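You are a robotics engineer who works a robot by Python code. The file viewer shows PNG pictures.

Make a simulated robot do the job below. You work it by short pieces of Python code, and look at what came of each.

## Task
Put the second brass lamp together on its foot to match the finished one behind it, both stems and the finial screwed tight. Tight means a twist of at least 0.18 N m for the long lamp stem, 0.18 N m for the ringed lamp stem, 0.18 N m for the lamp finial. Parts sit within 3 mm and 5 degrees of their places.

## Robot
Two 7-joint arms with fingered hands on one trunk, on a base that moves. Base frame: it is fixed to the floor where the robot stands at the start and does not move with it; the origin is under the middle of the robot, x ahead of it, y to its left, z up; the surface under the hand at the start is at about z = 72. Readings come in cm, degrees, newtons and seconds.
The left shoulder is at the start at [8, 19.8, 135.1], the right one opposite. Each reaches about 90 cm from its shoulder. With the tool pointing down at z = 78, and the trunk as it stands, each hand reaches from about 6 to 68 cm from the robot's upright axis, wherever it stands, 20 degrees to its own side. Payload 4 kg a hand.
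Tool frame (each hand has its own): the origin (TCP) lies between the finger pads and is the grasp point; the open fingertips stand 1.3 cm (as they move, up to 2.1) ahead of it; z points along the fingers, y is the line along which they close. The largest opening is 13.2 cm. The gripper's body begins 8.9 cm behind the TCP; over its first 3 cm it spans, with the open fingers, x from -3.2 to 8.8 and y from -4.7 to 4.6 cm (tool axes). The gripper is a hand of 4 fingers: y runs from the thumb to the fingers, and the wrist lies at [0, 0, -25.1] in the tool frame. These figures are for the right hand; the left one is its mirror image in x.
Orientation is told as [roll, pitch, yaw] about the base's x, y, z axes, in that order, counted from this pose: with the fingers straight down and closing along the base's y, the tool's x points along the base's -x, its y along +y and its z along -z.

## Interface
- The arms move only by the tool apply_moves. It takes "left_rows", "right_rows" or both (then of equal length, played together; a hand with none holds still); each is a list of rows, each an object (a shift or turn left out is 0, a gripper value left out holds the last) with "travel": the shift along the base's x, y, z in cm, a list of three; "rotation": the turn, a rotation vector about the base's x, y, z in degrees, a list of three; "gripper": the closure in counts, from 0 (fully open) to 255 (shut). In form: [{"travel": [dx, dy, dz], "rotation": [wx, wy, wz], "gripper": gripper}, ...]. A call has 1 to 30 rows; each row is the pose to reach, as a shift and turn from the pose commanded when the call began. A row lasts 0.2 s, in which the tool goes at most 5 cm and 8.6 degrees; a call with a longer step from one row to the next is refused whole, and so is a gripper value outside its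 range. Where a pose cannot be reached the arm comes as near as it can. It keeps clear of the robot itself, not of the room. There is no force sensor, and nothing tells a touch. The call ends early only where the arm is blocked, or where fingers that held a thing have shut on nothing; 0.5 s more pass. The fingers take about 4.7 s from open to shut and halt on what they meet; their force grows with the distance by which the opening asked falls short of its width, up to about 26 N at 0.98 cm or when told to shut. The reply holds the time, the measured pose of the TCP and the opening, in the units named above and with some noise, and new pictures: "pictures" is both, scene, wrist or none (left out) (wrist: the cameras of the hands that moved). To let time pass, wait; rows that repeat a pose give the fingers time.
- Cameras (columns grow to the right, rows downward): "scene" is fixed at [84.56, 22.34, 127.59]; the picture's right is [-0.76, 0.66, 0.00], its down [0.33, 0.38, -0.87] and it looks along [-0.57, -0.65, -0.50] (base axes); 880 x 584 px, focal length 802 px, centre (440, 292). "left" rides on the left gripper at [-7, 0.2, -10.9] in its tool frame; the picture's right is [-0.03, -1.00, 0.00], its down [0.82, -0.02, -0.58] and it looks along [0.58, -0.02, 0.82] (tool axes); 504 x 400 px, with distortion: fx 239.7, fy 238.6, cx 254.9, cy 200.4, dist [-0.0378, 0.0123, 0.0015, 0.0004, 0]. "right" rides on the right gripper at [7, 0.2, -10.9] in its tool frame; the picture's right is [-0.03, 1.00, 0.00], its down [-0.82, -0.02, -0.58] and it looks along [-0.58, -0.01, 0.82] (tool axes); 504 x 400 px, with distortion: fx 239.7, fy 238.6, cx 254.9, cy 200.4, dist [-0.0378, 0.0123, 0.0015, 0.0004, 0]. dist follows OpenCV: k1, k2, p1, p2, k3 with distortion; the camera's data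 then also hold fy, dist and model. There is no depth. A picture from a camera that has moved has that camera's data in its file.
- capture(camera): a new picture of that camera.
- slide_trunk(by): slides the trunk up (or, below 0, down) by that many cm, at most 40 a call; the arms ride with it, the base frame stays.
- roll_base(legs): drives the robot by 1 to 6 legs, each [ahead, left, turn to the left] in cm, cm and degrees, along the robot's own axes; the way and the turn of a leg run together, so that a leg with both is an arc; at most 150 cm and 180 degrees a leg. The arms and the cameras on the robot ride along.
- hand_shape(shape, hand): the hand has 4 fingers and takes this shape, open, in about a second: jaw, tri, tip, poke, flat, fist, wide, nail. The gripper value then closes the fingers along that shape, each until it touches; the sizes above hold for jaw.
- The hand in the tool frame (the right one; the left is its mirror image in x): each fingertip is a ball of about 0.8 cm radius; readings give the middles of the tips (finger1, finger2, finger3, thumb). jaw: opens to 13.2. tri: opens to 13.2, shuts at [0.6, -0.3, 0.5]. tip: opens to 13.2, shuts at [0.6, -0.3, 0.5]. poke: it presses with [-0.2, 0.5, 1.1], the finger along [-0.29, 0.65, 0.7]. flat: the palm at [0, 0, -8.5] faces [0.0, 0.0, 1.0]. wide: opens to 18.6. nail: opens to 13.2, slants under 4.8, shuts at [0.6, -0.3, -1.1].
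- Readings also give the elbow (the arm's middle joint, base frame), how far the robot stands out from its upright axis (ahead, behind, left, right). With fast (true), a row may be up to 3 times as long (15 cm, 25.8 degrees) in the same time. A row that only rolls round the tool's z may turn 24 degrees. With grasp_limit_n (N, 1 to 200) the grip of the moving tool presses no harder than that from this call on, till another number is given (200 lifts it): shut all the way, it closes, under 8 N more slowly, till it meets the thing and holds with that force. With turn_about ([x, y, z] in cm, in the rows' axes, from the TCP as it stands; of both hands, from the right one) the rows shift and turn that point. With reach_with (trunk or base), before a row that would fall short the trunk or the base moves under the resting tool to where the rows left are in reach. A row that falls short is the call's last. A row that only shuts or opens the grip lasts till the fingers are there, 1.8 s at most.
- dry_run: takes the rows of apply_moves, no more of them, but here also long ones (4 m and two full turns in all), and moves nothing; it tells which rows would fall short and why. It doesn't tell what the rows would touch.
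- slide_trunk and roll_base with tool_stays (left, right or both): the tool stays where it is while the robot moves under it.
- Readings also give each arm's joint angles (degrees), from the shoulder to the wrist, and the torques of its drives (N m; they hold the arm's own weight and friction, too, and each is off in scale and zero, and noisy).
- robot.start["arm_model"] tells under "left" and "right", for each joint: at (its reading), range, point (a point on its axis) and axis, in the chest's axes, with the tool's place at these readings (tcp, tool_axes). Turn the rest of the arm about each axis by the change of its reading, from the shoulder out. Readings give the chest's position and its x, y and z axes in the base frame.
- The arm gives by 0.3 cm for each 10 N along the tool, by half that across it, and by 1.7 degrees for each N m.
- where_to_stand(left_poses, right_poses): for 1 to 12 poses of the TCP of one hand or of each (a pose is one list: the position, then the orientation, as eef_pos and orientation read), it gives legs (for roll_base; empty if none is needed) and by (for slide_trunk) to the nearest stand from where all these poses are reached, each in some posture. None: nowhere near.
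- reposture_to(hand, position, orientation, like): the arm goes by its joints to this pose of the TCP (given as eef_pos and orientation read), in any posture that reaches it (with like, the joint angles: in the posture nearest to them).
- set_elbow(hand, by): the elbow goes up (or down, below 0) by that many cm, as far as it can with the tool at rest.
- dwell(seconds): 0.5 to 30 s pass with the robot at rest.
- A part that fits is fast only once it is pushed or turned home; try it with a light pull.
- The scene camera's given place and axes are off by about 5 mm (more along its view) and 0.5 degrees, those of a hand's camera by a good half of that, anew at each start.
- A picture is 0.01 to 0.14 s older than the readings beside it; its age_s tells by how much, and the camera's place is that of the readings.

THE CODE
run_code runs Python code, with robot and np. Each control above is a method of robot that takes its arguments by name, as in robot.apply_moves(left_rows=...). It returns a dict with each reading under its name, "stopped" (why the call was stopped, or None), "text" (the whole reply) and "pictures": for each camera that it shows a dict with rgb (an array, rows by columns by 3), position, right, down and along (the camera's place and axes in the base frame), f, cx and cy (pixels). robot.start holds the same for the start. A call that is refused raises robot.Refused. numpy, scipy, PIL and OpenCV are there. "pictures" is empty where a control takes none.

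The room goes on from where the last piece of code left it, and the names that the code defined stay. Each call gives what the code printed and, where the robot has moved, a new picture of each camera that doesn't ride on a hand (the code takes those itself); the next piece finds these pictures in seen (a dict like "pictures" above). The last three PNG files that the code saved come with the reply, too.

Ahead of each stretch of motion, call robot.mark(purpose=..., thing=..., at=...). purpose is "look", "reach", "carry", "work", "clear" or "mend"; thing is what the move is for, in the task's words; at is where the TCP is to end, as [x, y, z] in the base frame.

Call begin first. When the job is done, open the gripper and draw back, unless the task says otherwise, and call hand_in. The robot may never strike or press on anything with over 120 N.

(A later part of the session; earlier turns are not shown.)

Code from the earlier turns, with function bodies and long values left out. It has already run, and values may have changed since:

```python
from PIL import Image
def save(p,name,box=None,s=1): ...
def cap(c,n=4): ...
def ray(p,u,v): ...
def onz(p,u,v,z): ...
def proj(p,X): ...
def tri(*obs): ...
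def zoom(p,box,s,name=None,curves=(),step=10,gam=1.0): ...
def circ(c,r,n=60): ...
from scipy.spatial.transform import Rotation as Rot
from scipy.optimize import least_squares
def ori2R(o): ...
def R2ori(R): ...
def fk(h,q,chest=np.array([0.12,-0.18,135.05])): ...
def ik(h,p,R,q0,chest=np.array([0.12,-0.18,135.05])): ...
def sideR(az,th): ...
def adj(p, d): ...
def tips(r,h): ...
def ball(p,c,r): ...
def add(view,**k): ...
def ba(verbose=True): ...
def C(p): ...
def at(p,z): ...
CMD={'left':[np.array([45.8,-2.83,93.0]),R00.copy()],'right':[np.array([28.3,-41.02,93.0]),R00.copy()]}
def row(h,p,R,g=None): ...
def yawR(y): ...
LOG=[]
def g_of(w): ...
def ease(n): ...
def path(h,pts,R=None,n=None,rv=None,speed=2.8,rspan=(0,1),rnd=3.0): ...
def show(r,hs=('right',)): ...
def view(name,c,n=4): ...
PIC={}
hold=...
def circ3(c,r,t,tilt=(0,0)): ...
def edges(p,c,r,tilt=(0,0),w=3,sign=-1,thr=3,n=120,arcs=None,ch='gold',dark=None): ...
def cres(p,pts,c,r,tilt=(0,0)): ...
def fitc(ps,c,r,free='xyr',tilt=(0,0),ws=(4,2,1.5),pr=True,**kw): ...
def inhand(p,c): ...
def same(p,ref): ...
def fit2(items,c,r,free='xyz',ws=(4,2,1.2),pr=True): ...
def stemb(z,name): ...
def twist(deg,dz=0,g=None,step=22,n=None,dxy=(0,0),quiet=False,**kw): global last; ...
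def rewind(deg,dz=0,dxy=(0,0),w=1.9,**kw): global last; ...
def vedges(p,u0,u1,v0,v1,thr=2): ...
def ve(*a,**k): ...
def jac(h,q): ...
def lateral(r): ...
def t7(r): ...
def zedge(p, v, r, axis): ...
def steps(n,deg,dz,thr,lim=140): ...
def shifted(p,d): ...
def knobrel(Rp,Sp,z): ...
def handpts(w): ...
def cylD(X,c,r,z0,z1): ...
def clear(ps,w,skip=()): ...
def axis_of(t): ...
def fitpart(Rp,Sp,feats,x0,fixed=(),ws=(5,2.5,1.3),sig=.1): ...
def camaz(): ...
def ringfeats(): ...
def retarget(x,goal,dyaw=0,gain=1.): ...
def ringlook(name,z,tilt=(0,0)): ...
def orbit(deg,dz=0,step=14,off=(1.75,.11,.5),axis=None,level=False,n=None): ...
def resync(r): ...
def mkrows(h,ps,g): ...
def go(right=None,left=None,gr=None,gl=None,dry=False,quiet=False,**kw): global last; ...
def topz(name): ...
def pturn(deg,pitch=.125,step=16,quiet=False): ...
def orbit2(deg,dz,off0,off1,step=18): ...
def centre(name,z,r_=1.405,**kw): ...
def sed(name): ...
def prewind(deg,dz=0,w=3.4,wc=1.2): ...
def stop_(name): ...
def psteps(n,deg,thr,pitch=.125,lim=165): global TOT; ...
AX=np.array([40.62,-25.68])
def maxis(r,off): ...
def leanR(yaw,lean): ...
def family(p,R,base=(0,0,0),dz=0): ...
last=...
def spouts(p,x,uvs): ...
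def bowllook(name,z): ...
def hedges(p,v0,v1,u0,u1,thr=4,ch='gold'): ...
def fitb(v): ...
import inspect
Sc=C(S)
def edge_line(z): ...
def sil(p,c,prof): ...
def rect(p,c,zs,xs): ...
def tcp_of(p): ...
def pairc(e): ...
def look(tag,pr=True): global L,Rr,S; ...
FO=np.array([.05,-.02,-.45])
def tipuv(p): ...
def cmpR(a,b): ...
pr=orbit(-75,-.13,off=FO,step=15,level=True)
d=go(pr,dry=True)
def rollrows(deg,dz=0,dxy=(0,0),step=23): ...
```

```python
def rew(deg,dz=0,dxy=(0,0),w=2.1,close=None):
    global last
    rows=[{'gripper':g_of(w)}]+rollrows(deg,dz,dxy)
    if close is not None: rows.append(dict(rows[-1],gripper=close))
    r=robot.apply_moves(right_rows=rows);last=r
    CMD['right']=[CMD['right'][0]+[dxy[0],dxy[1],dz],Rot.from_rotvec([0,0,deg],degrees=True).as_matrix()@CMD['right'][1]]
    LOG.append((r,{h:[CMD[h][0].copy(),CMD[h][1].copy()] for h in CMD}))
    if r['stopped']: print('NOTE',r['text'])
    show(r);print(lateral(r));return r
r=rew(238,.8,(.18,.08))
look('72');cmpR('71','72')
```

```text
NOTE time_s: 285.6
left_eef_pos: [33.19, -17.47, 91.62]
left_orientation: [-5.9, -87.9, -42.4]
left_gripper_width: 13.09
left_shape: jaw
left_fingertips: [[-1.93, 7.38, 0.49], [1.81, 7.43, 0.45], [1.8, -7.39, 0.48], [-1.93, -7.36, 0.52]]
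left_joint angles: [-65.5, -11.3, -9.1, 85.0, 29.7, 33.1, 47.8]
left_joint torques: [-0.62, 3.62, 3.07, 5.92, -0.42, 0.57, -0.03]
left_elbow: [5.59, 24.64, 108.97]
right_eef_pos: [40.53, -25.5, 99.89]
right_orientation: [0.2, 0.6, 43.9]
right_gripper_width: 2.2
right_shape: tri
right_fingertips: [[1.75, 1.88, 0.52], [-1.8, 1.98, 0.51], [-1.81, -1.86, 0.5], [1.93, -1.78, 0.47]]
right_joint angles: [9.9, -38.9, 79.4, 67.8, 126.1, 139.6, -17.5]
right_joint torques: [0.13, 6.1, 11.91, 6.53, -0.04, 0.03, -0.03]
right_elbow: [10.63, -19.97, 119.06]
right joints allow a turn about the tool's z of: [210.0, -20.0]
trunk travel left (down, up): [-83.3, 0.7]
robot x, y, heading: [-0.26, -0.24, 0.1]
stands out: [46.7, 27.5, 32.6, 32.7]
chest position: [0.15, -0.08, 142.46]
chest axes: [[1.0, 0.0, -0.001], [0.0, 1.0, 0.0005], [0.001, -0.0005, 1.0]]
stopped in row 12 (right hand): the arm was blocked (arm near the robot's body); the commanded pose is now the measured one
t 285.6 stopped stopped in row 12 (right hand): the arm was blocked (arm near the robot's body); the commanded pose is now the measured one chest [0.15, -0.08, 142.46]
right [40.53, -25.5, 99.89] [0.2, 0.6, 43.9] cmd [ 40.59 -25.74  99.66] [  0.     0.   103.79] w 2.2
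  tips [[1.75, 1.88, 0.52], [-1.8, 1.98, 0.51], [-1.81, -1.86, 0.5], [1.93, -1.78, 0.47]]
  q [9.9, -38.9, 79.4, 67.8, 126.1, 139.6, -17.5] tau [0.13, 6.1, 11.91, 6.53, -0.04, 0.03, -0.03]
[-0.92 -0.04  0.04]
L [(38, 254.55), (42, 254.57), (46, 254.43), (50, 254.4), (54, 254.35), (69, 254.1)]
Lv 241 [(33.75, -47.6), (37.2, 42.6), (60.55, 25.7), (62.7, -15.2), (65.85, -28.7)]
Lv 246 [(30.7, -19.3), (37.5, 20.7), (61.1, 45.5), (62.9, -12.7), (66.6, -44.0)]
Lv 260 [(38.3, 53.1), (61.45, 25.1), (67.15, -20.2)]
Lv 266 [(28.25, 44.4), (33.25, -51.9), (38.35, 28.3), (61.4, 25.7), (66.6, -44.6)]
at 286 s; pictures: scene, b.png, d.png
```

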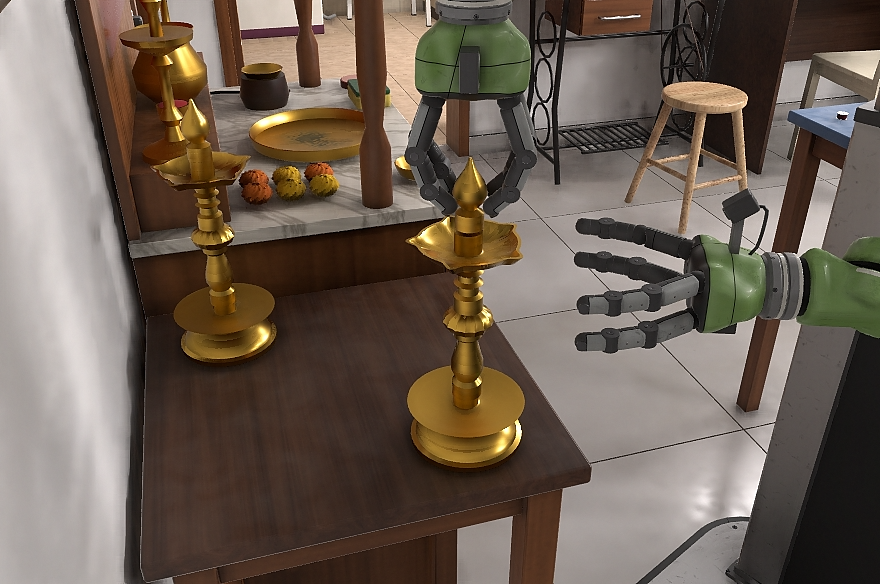

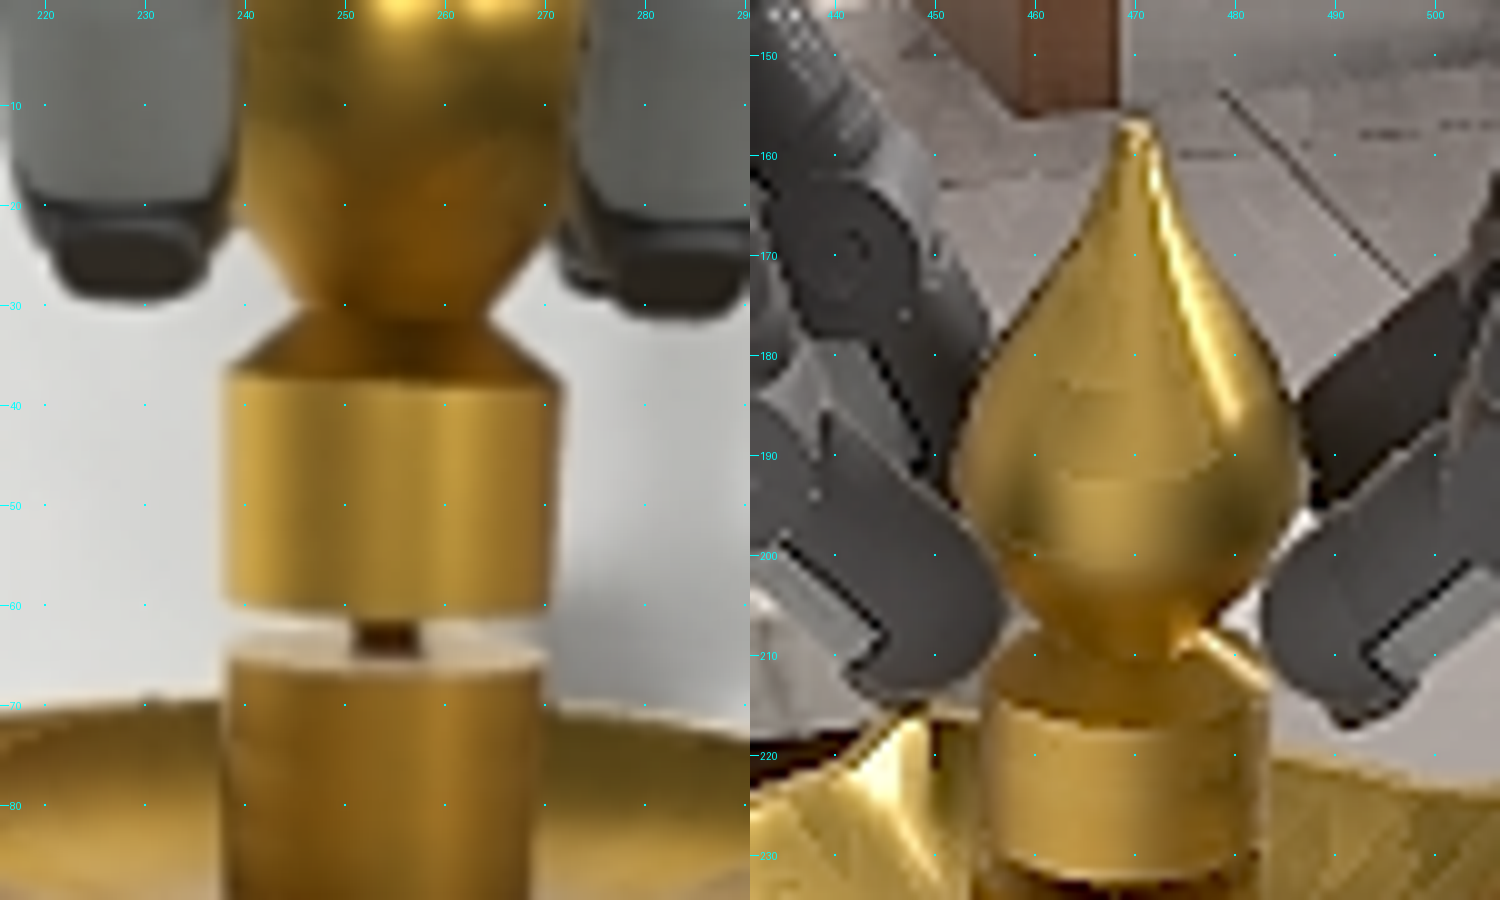

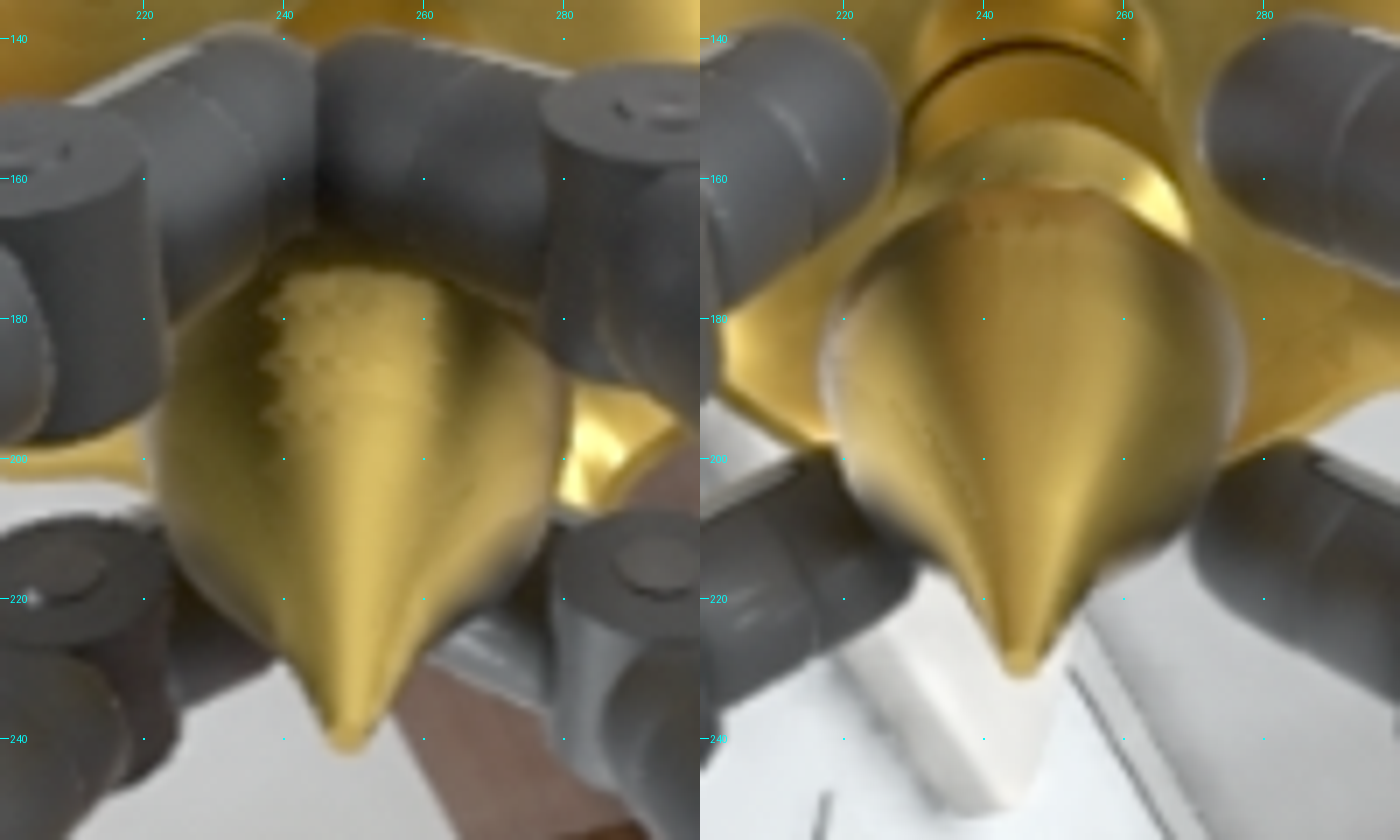

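```python
for b in (-2,-3,-4,-5):
    out=[];q=np.array([10,-30,80,60,125,140,20.])
    for q3 in (94,85,75,65,55,48):
        def f(v):
            qq=np.insert(v,2,q3);a,bb,_=fk('right',qq,np.array([0.15+b,-.08,142.45]));return np.r_[a-np.r_[AX,99.8],Rot.from_matrix(bb@yawR(0).T).as_rotvec()*30]
        s=least_squares(f,np.delete(q,2));q=np.insert(s.x,2,q3);out.append((q3,round(q[1]),round(q[3]),round(q[5]),round(s.cost,3)))
    print(b,out)
print(onz(Sc,750,408,0),onz(Sc,683,230,0))
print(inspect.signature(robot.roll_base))
```

```text
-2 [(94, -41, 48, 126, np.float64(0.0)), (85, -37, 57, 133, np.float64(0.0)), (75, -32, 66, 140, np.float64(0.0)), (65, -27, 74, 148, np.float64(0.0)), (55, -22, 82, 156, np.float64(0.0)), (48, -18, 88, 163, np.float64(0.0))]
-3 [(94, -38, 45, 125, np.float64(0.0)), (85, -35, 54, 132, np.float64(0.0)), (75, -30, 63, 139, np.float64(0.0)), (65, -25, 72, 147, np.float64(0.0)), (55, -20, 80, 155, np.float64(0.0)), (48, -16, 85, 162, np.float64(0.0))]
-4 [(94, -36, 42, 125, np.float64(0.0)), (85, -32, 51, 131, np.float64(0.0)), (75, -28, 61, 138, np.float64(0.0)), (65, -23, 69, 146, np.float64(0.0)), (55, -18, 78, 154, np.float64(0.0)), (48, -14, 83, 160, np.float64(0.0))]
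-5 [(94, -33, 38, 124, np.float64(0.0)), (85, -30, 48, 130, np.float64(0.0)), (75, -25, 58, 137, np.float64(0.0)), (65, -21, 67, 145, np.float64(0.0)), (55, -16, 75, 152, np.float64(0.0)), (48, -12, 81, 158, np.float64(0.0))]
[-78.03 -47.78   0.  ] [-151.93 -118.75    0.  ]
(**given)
at 286 s; pictures: none, as the robot has not moved
```

```python
CMD['right']=[np.array(last['right_eef_pos']),ori2R(last['right_orientation'])]
robot.mark(purpose='mend',thing='lamp finial',at=[float(AX[0]),float(AX[1]),99.9])
r=go(hold('right'),gr=g_of(3.4))
r=robot.roll_base(legs=[[-4.5,0,0]],tool_stays='right');last=r;print(r['text'])
for h in CMD: CMD[h]=[np.array(r[h+'_eef_pos']),ori2R(r[h+'_orientation'])]
LOG.append((r,{h:[CMD[h][0].copy(),CMD[h][1].copy()] for h in CMD}))
S=view('S73','scene',6);L=view('L73','left',6);Rr=view('R73','right',4);cmpR('72','73')
zoom(L,(150,0,330,130),7,'b.png',step=10)
```

```text
t 286.2 stopped None chest [0.13, -0.07, 142.46]
right [40.53, -25.5, 99.89] [0.3, 0.5, 44.0] cmd [ 40.53 -25.5   99.89] [ 0.2  0.6 43.9] w 3.42
  tips [[1.8, 2.52, 0.53], [-1.73, 2.49, 0.45], [-1.85, -2.43, 0.45], [1.91, -2.47, 0.58]]
  q [9.9, -38.9, 79.4, 67.8, 126.1, 139.6, -17.6] tau [0.17, 5.65, 12.12, 6.64, -0.04, -0.03, -0.02]
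time_s: 288.0
left_eef_pos: [28.86, -17.55, 91.53]
left_orientation: [-6.5, -87.8, -41.8]
left_gripper_width: 13.09
left_shape: jaw
left_fingertips: [[-1.93, 7.38, 0.49], [1.81, 7.43, 0.45], [1.8, -7.39, 0.48], [-1.93, -7.36, 0.52]]
left_joint angles: [-65.5, -11.3, -9.1, 85.0, 29.7, 33.1, 47.8]
left_joint torques: [-0.71, 3.47, 2.86, 6.4, -0.44, 0.52, 0.01]
left_elbow: [1.22, 24.77, 108.86]
right_eef_pos: [40.64, -25.51, 99.83]
right_orientation: [0.4, 0.5, 44.0]
right_gripper_width: 3.43
right_shape: tri
right_fingertips: [[1.8, 2.52, 0.53], [-1.73, 2.49, 0.45], [-1.85, -2.43, 0.45], [1.91, -2.47, 0.58]]
right_joint angles: [8.8, -26.6, 75.4, 59.1, 126.5, 139.0, -16.0]
right_joint torques: [0.15, 7.63, 12.91, 6.98, -0.09, -0.05, 0.0]
right_elbow: [10.71, -21.02, 119.03]
trunk travel left (down, up): [-83.3, 0.7]
robot x, y, heading: [-4.38, 0.23, -0.1]
stands out: [51.5, 27.5, 32.6, 32.7]
chest position: [-4.15, -0.04, 142.37]
chest axes: [[1.0, 0.0011, -0.0017], [-0.0011, 1.0, 0.0005], [0.0017, -0.0005, 1.0]]
at 288 s; pictures: scene, d.png, b.png
```

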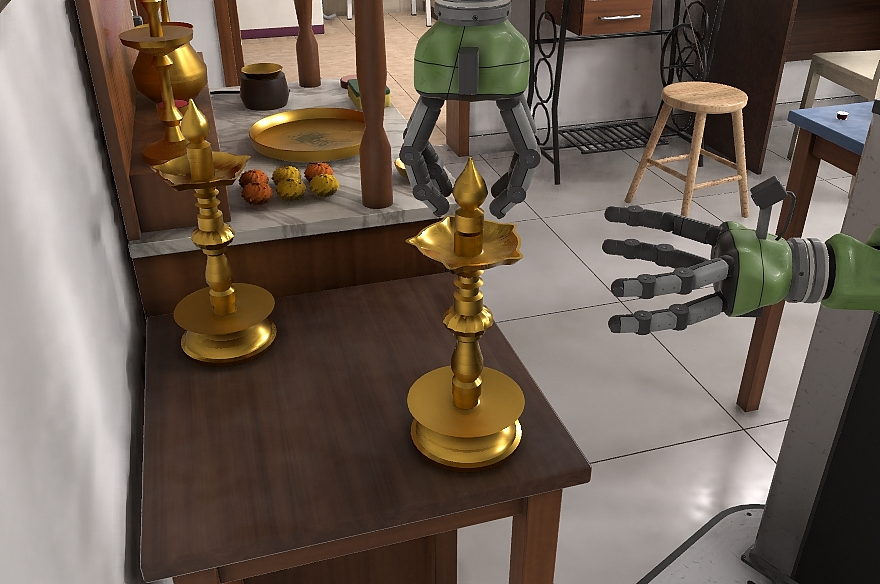

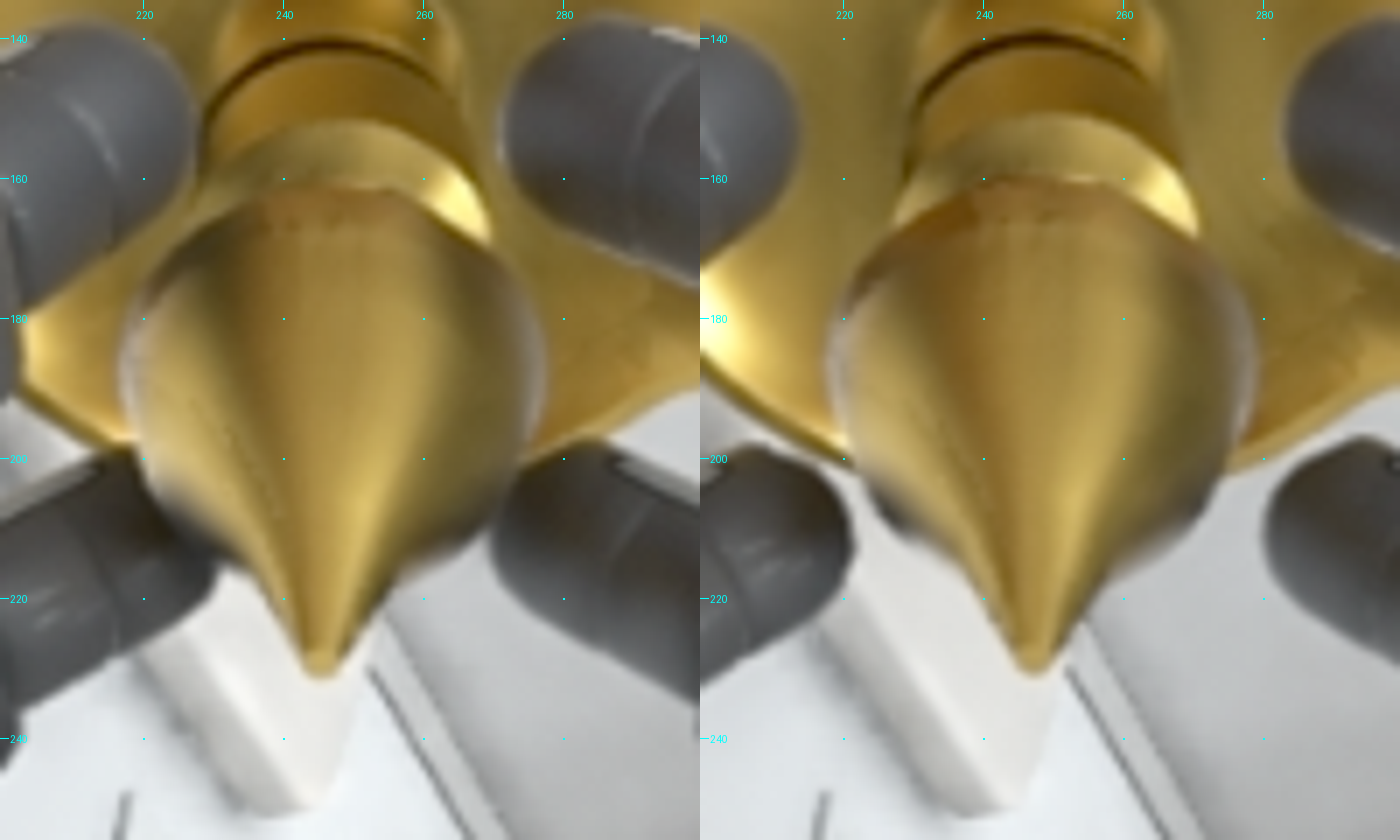

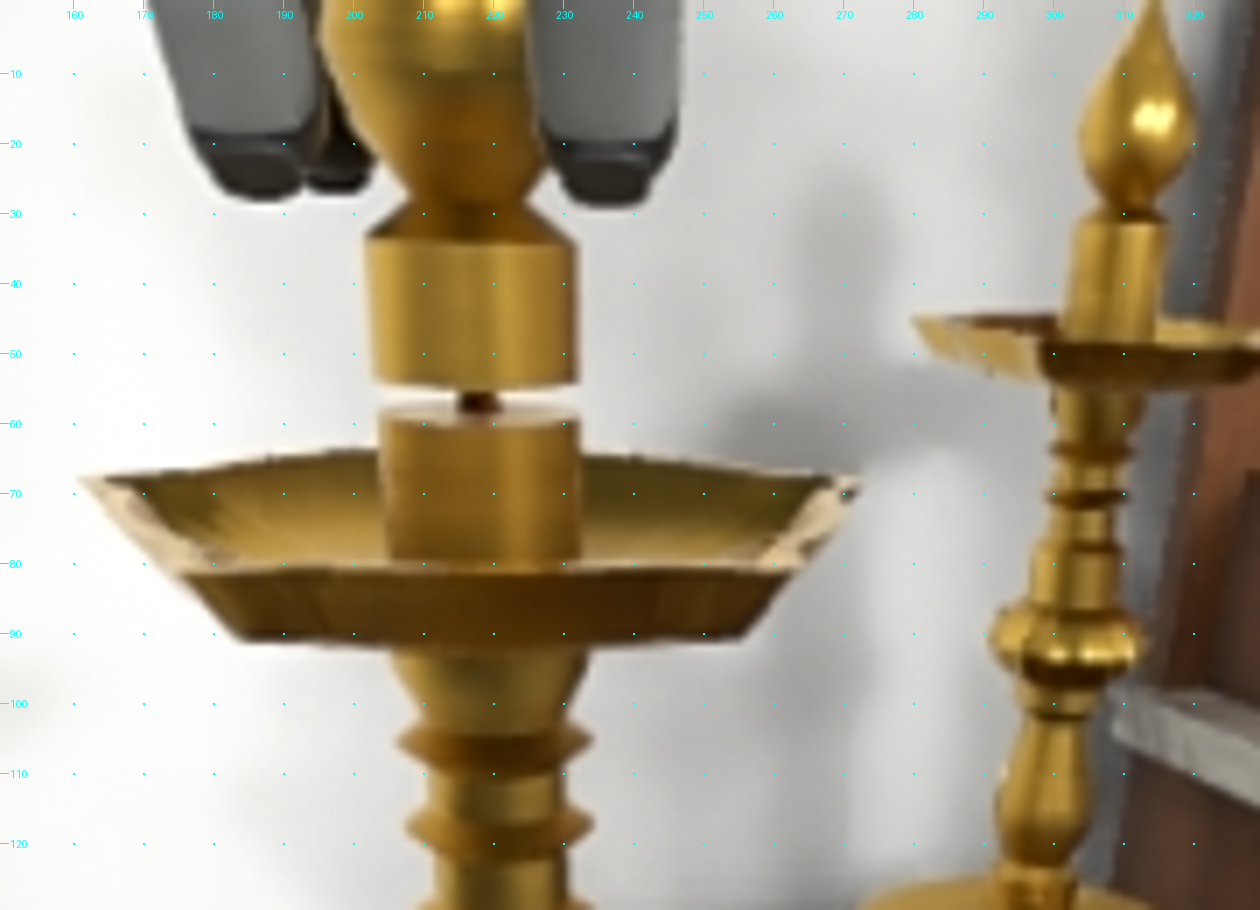

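```python
robot.mark(purpose='work',thing='lamp finial',at=[float(AX[0]),float(AX[1]),99.6])
pr=orbit(100,.08,off=(0,0,0),axis=CMD['right'][0][:2]+[-.05,-.01],step=20,level=True)
gs=[g_of(max(2.1,3.4-.4*i)) for i in range(len(pr))]+[255];d=go(pr+[pr[-1]],gr=gs,dry=True)
def two(L,S,f='b.png'):
    W=Image.new('RGB',(1500,900));W.paste(zoom(L,(180,0,255,90),10,step=10),(0,0));W.paste(zoom(S,(432,150,507,240),10,step=10,gam=.75),(750,0));W.save(f)
def look(tag):
    global S,L,Rr
    S=view('S'+tag,'scene',6);L=view('L'+tag,'left',6);Rr=view('R'+tag,'right',3);two(L,S)
    for u in (207,211,223,227): print('Lv',u,[e for e in ve(L,u,u+2,30,95) if abs(e[1])>10])
if 'every row' in d['text']:
    r=go(pr+[pr[-1]],gr=gs,fast=True);print(lateral(r),r.get("right joints allow a turn about the tool's z of"))
    look('74');cmpR('73','74')
```

```text
8 every row is in reach
t 290.9 stopped None chest [-4.09, -0.16, 142.21]
right [40.51, -25.57, 99.61] [0.1, -0.3, 144.0] cmd [ 40.59 -25.52  99.91] [  0.   0. 144.] w 0.2
  tips [[1.77, 0.43, 0.34], [-1.86, 0.5, 0.4], [-1.81, -0.43, 0.43], [1.9, -0.55, 0.29]]
  q [9.0, -32.2, 86.8, 48.8, 132.8, 130.4, -110.2] tau [0.3, 9.08, 15.2, 8.58, 0.22, 0.63, 0.07]
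[-3.23  1.31 -0.06] [310.0, -60.0]
Lv 207 [(33.6, 13.6), (54.5, 58.6), (56.8, -23.8), (59.5, -47.9), (79.45, 28.9), (81.45, -29.4), (92.05, 30.5)]
Lv 211 [(33.6, 21.3), (54.6, 67.9), (56.65, -30.5), (59.7, -49.1), (79.45, 15.1), (81.45, -21.1), (91.5, 14.9)]
Lv 223 [(33.85, 35.5), (54.95, 37.2), (56.8, -25.2), (60.25, -19.9), (79.45, 32.8), (81.55, -66.0), (92.2, 10.2)]
Lv 227 [(30.85, -29.6), (34.3, 13.4), (54.55, 52.7), (57.05, -15.2), (59.65, -47.1), (79.5, 36.7), (81.55, -56.3), (92.05, 11.9)]
at 291 s; pictures: scene, b.png, d.png
```

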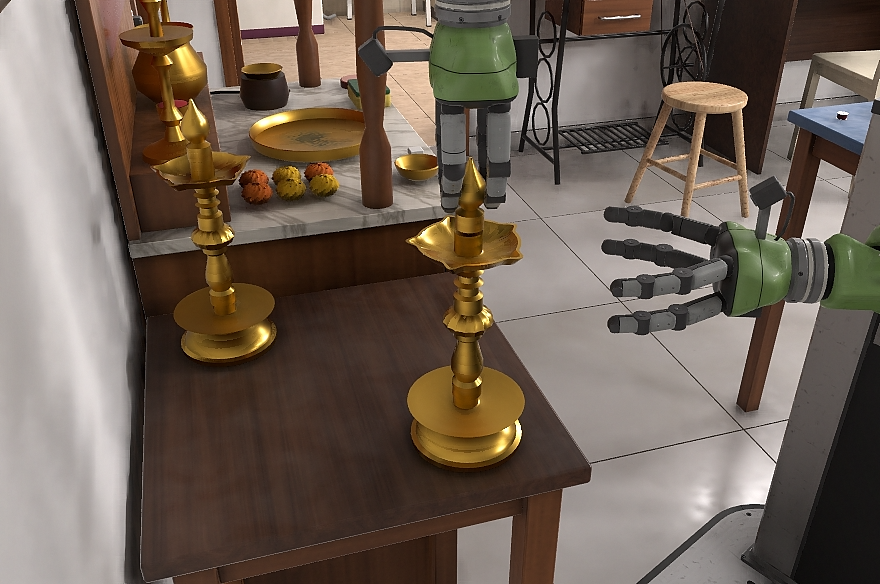

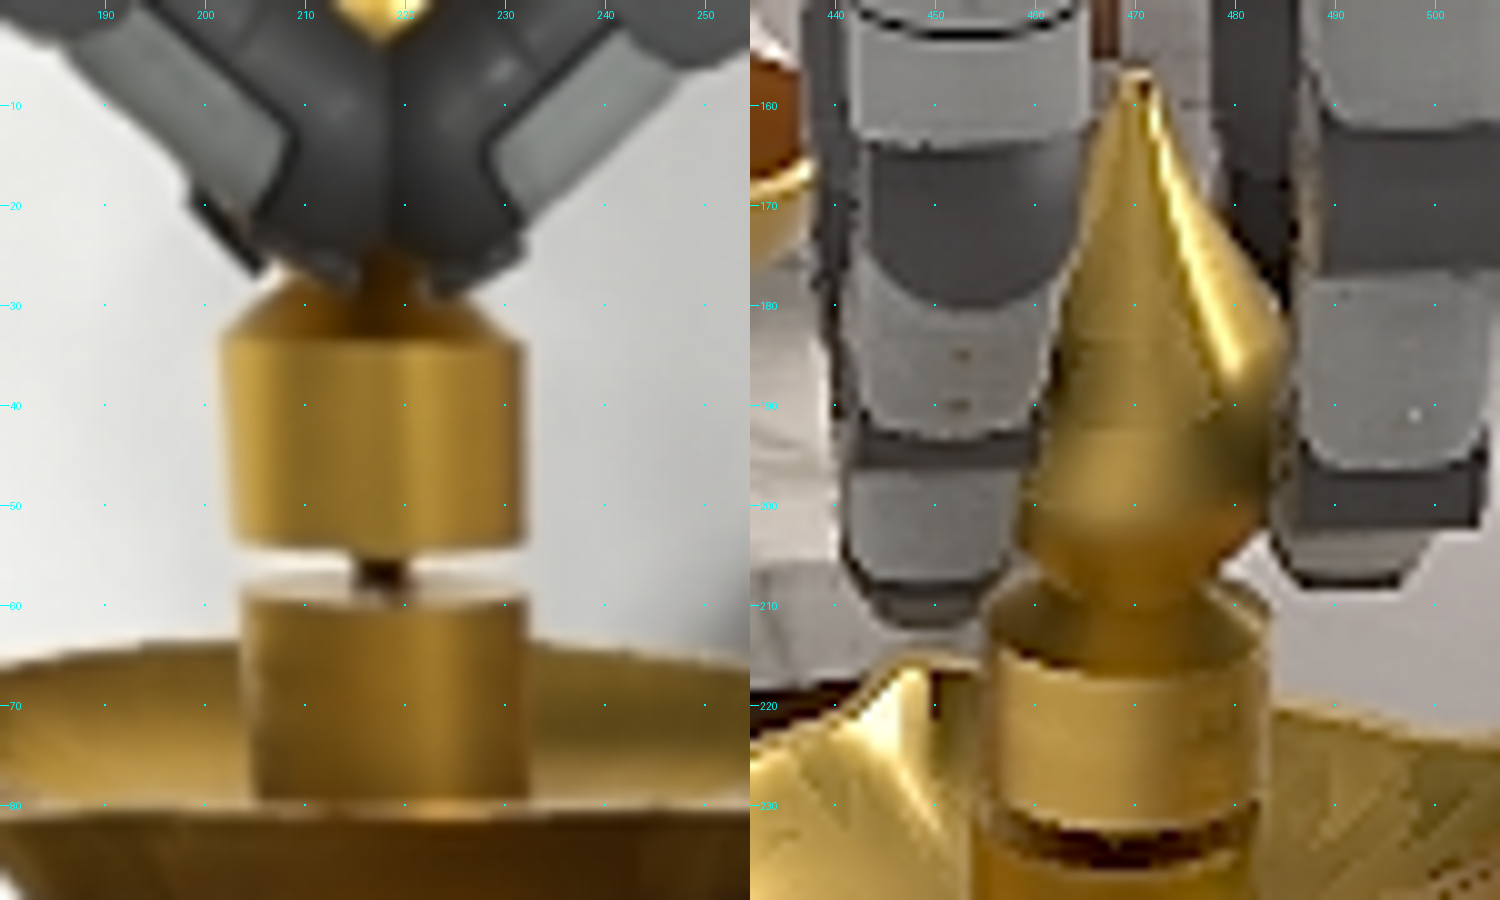

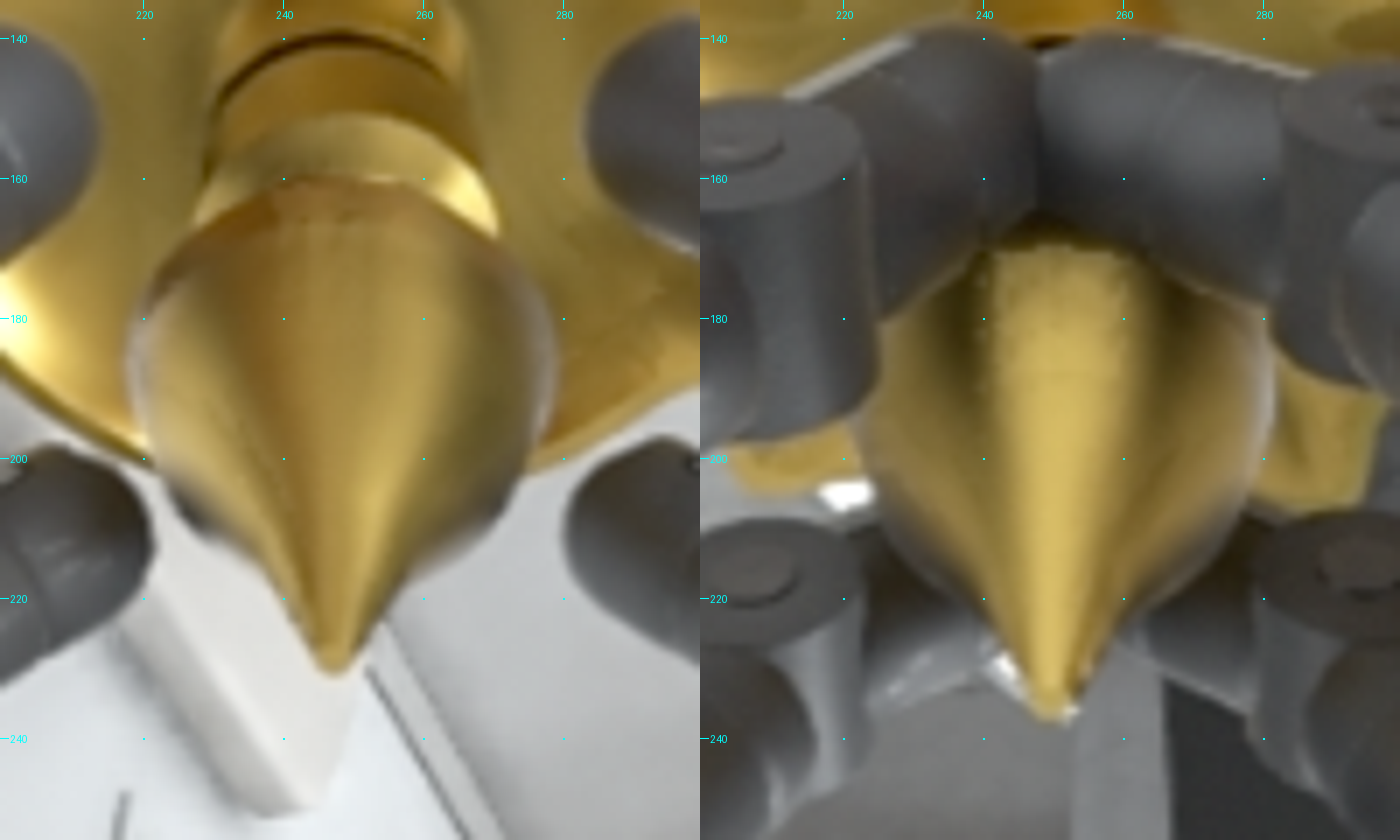

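```python
FT=120
d=robot.dry_run(right_rows=rollrows(-280,-.1));print(d['text'].split('\n')[0])
r=twist(-280,-.1,quiet=True);show(r);FT+=280;print(lateral(r),r.get("right joints allow a turn about the tool's z of"))
look('75');cmpR('74','75')
```

```text
every row is in reach
t 294.1 stopped None chest [-4.1, -0.18, 142.21]
right [40.46, -25.65, 99.42] [-0.4, 0.1, -135.9] cmd [ 40.59 -25.52  99.81] [   0.    0. -136.] w 0.2
  tips [[1.78, 0.52, 0.35], [-1.86, 0.5, 0.4], [-1.8, -0.38, 0.26], [1.9, -0.55, 0.29]]
  q [9.1, -17.5, 55.2, 77.2, 115.3, 153.6, 152.1] tau [0.06, 11.24, 15.97, 9.15, 0.2, 0.23, 0.01]
[-1.02  0.95 -0.  ] [30.0, -340.0]
Lv 207 [(34.55, 28.6), (55.4, 56.9), (57.1, -21.3), (59.55, -39.7), (79.4, 26.4), (81.45, -32.9), (91.9, 32.8)]
Lv 211 [(34.85, 23.5), (56.25, 37.9), (59.65, -45.0), (79.4, 18.0), (81.45, -24.4), (91.45, 16.9)]
Lv 223 [(35.4, 53.2), (56.15, 16.2), (60.25, -15.8), (79.45, 24.9), (81.55, -61.3), (92.05, 12.7)]
Lv 227 [(31.9, -49.2), (35.35, 29.5), (55.55, 50.2), (57.65, -17.2), (59.55, -45.0), (79.4, 34.4), (81.4, -48.5), (91.55, 15.1)]
at 294 s; pictures: scene, b.png, d.png
```

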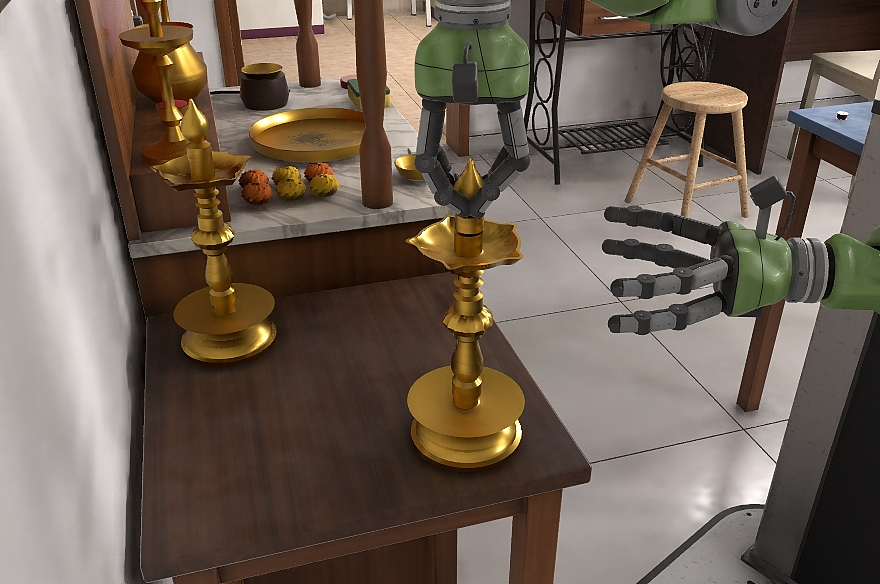

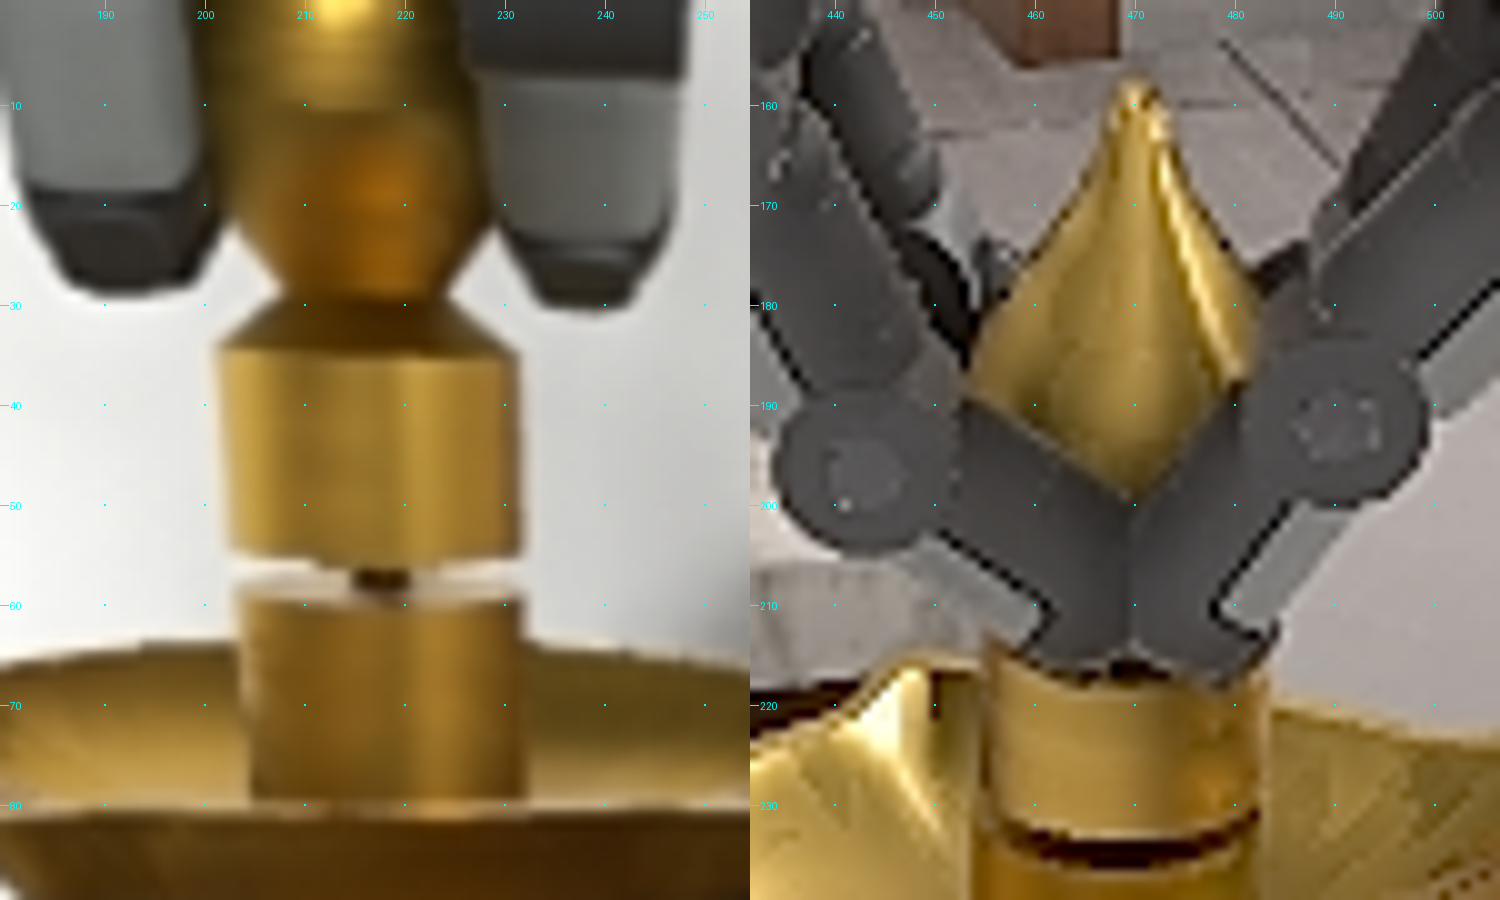

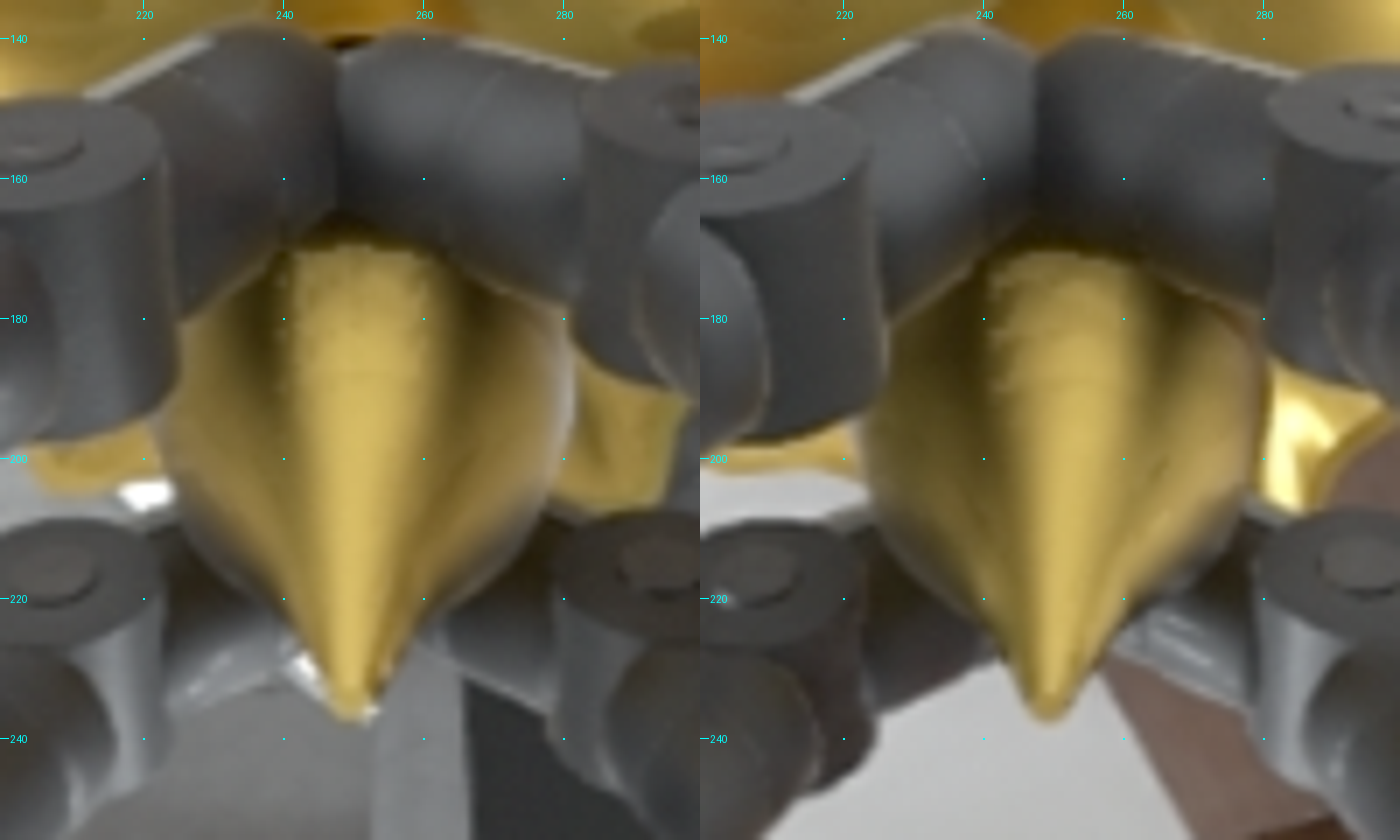

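```python
d=robot.dry_run(right_rows=[{'gripper':g_of(2.1)}]+rollrows(300,.25));print(d['text'].split('\n')[0])
r=rew(300,.25,(-.03,-.03),close=255)
if not r['stopped']:
    view('R76','right',3)
    r=twist(-300,-.2,quiet=True);show(r);FT+=300;print(lateral(r),r.get("right joints allow a turn about the tool's z of"))
    look('77');cmpR('76','77')
```

```text
every row is in reach
t 300.0 stopped None chest [-4.13, -0.14, 142.22]
right [40.52, -25.62, 99.65] [0.0, -0.4, 164.1] cmd [ 40.56 -25.55 100.06] [  0.   0. 164.] w 0.51
  tips [[1.8, 0.8, 0.31], [-1.75, 0.63, 0.32], [-1.8, -0.38, 0.26], [2.03, -0.71, 0.24]]
  q [9.0, -34.7, 93.5, 41.9, 135.7, 125.8, -127.3] tau [0.23, 11.45, 18.05, 9.66, -0.1, 0.04, 0.02]
[-0.83 -0.24 -0.01]
t 303.4 stopped None chest [-4.08, -0.15, 141.85]
right [40.55, -25.73, 99.52] [-0.3, -0.5, -136.1] cmd [ 40.56 -25.55  99.86] [   0.    0. -136.] w 0.36
  tips [[1.8, 0.65, 0.32], [-1.75, 0.63, 0.32], [-1.8, -0.38, 0.26], [1.99, -0.35, 0.13]]
  q [9.0, -17.3, 55.8, 76.8, 113.4, 155.2, 150.8] tau [-0.24, 12.35, 16.12, 9.47, 0.17, 0.29, 0.07]
[-1.06  1.1  -0.06] [30.0, -340.0]
Lv 207 [(30.75, -32.3), (36.05, 25.8), (56.55, 27.6), (59.5, -35.1), (79.35, 24.2), (81.25, -28.7), (91.65, 37.0)]
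Lv 211 [(36.3, 22.3), (57.25, 26.3), (59.6, -37.6), (79.35, 17.4), (81.1, -21.4), (91.5, 21.2)]
Lv 223 [(30.75, -12.7), (36.3, 39.0), (79.3, 30.7), (81.35, -58.7), (91.6, 15.6)]
Lv 227 [(33.0, -35.8), (36.45, 10.8), (56.65, 22.2), (59.55, -38.8), (79.35, 42.7), (81.4, -54.2), (91.45, 19.2)]
at 303 s; pictures: scene, b.png, d.png
```

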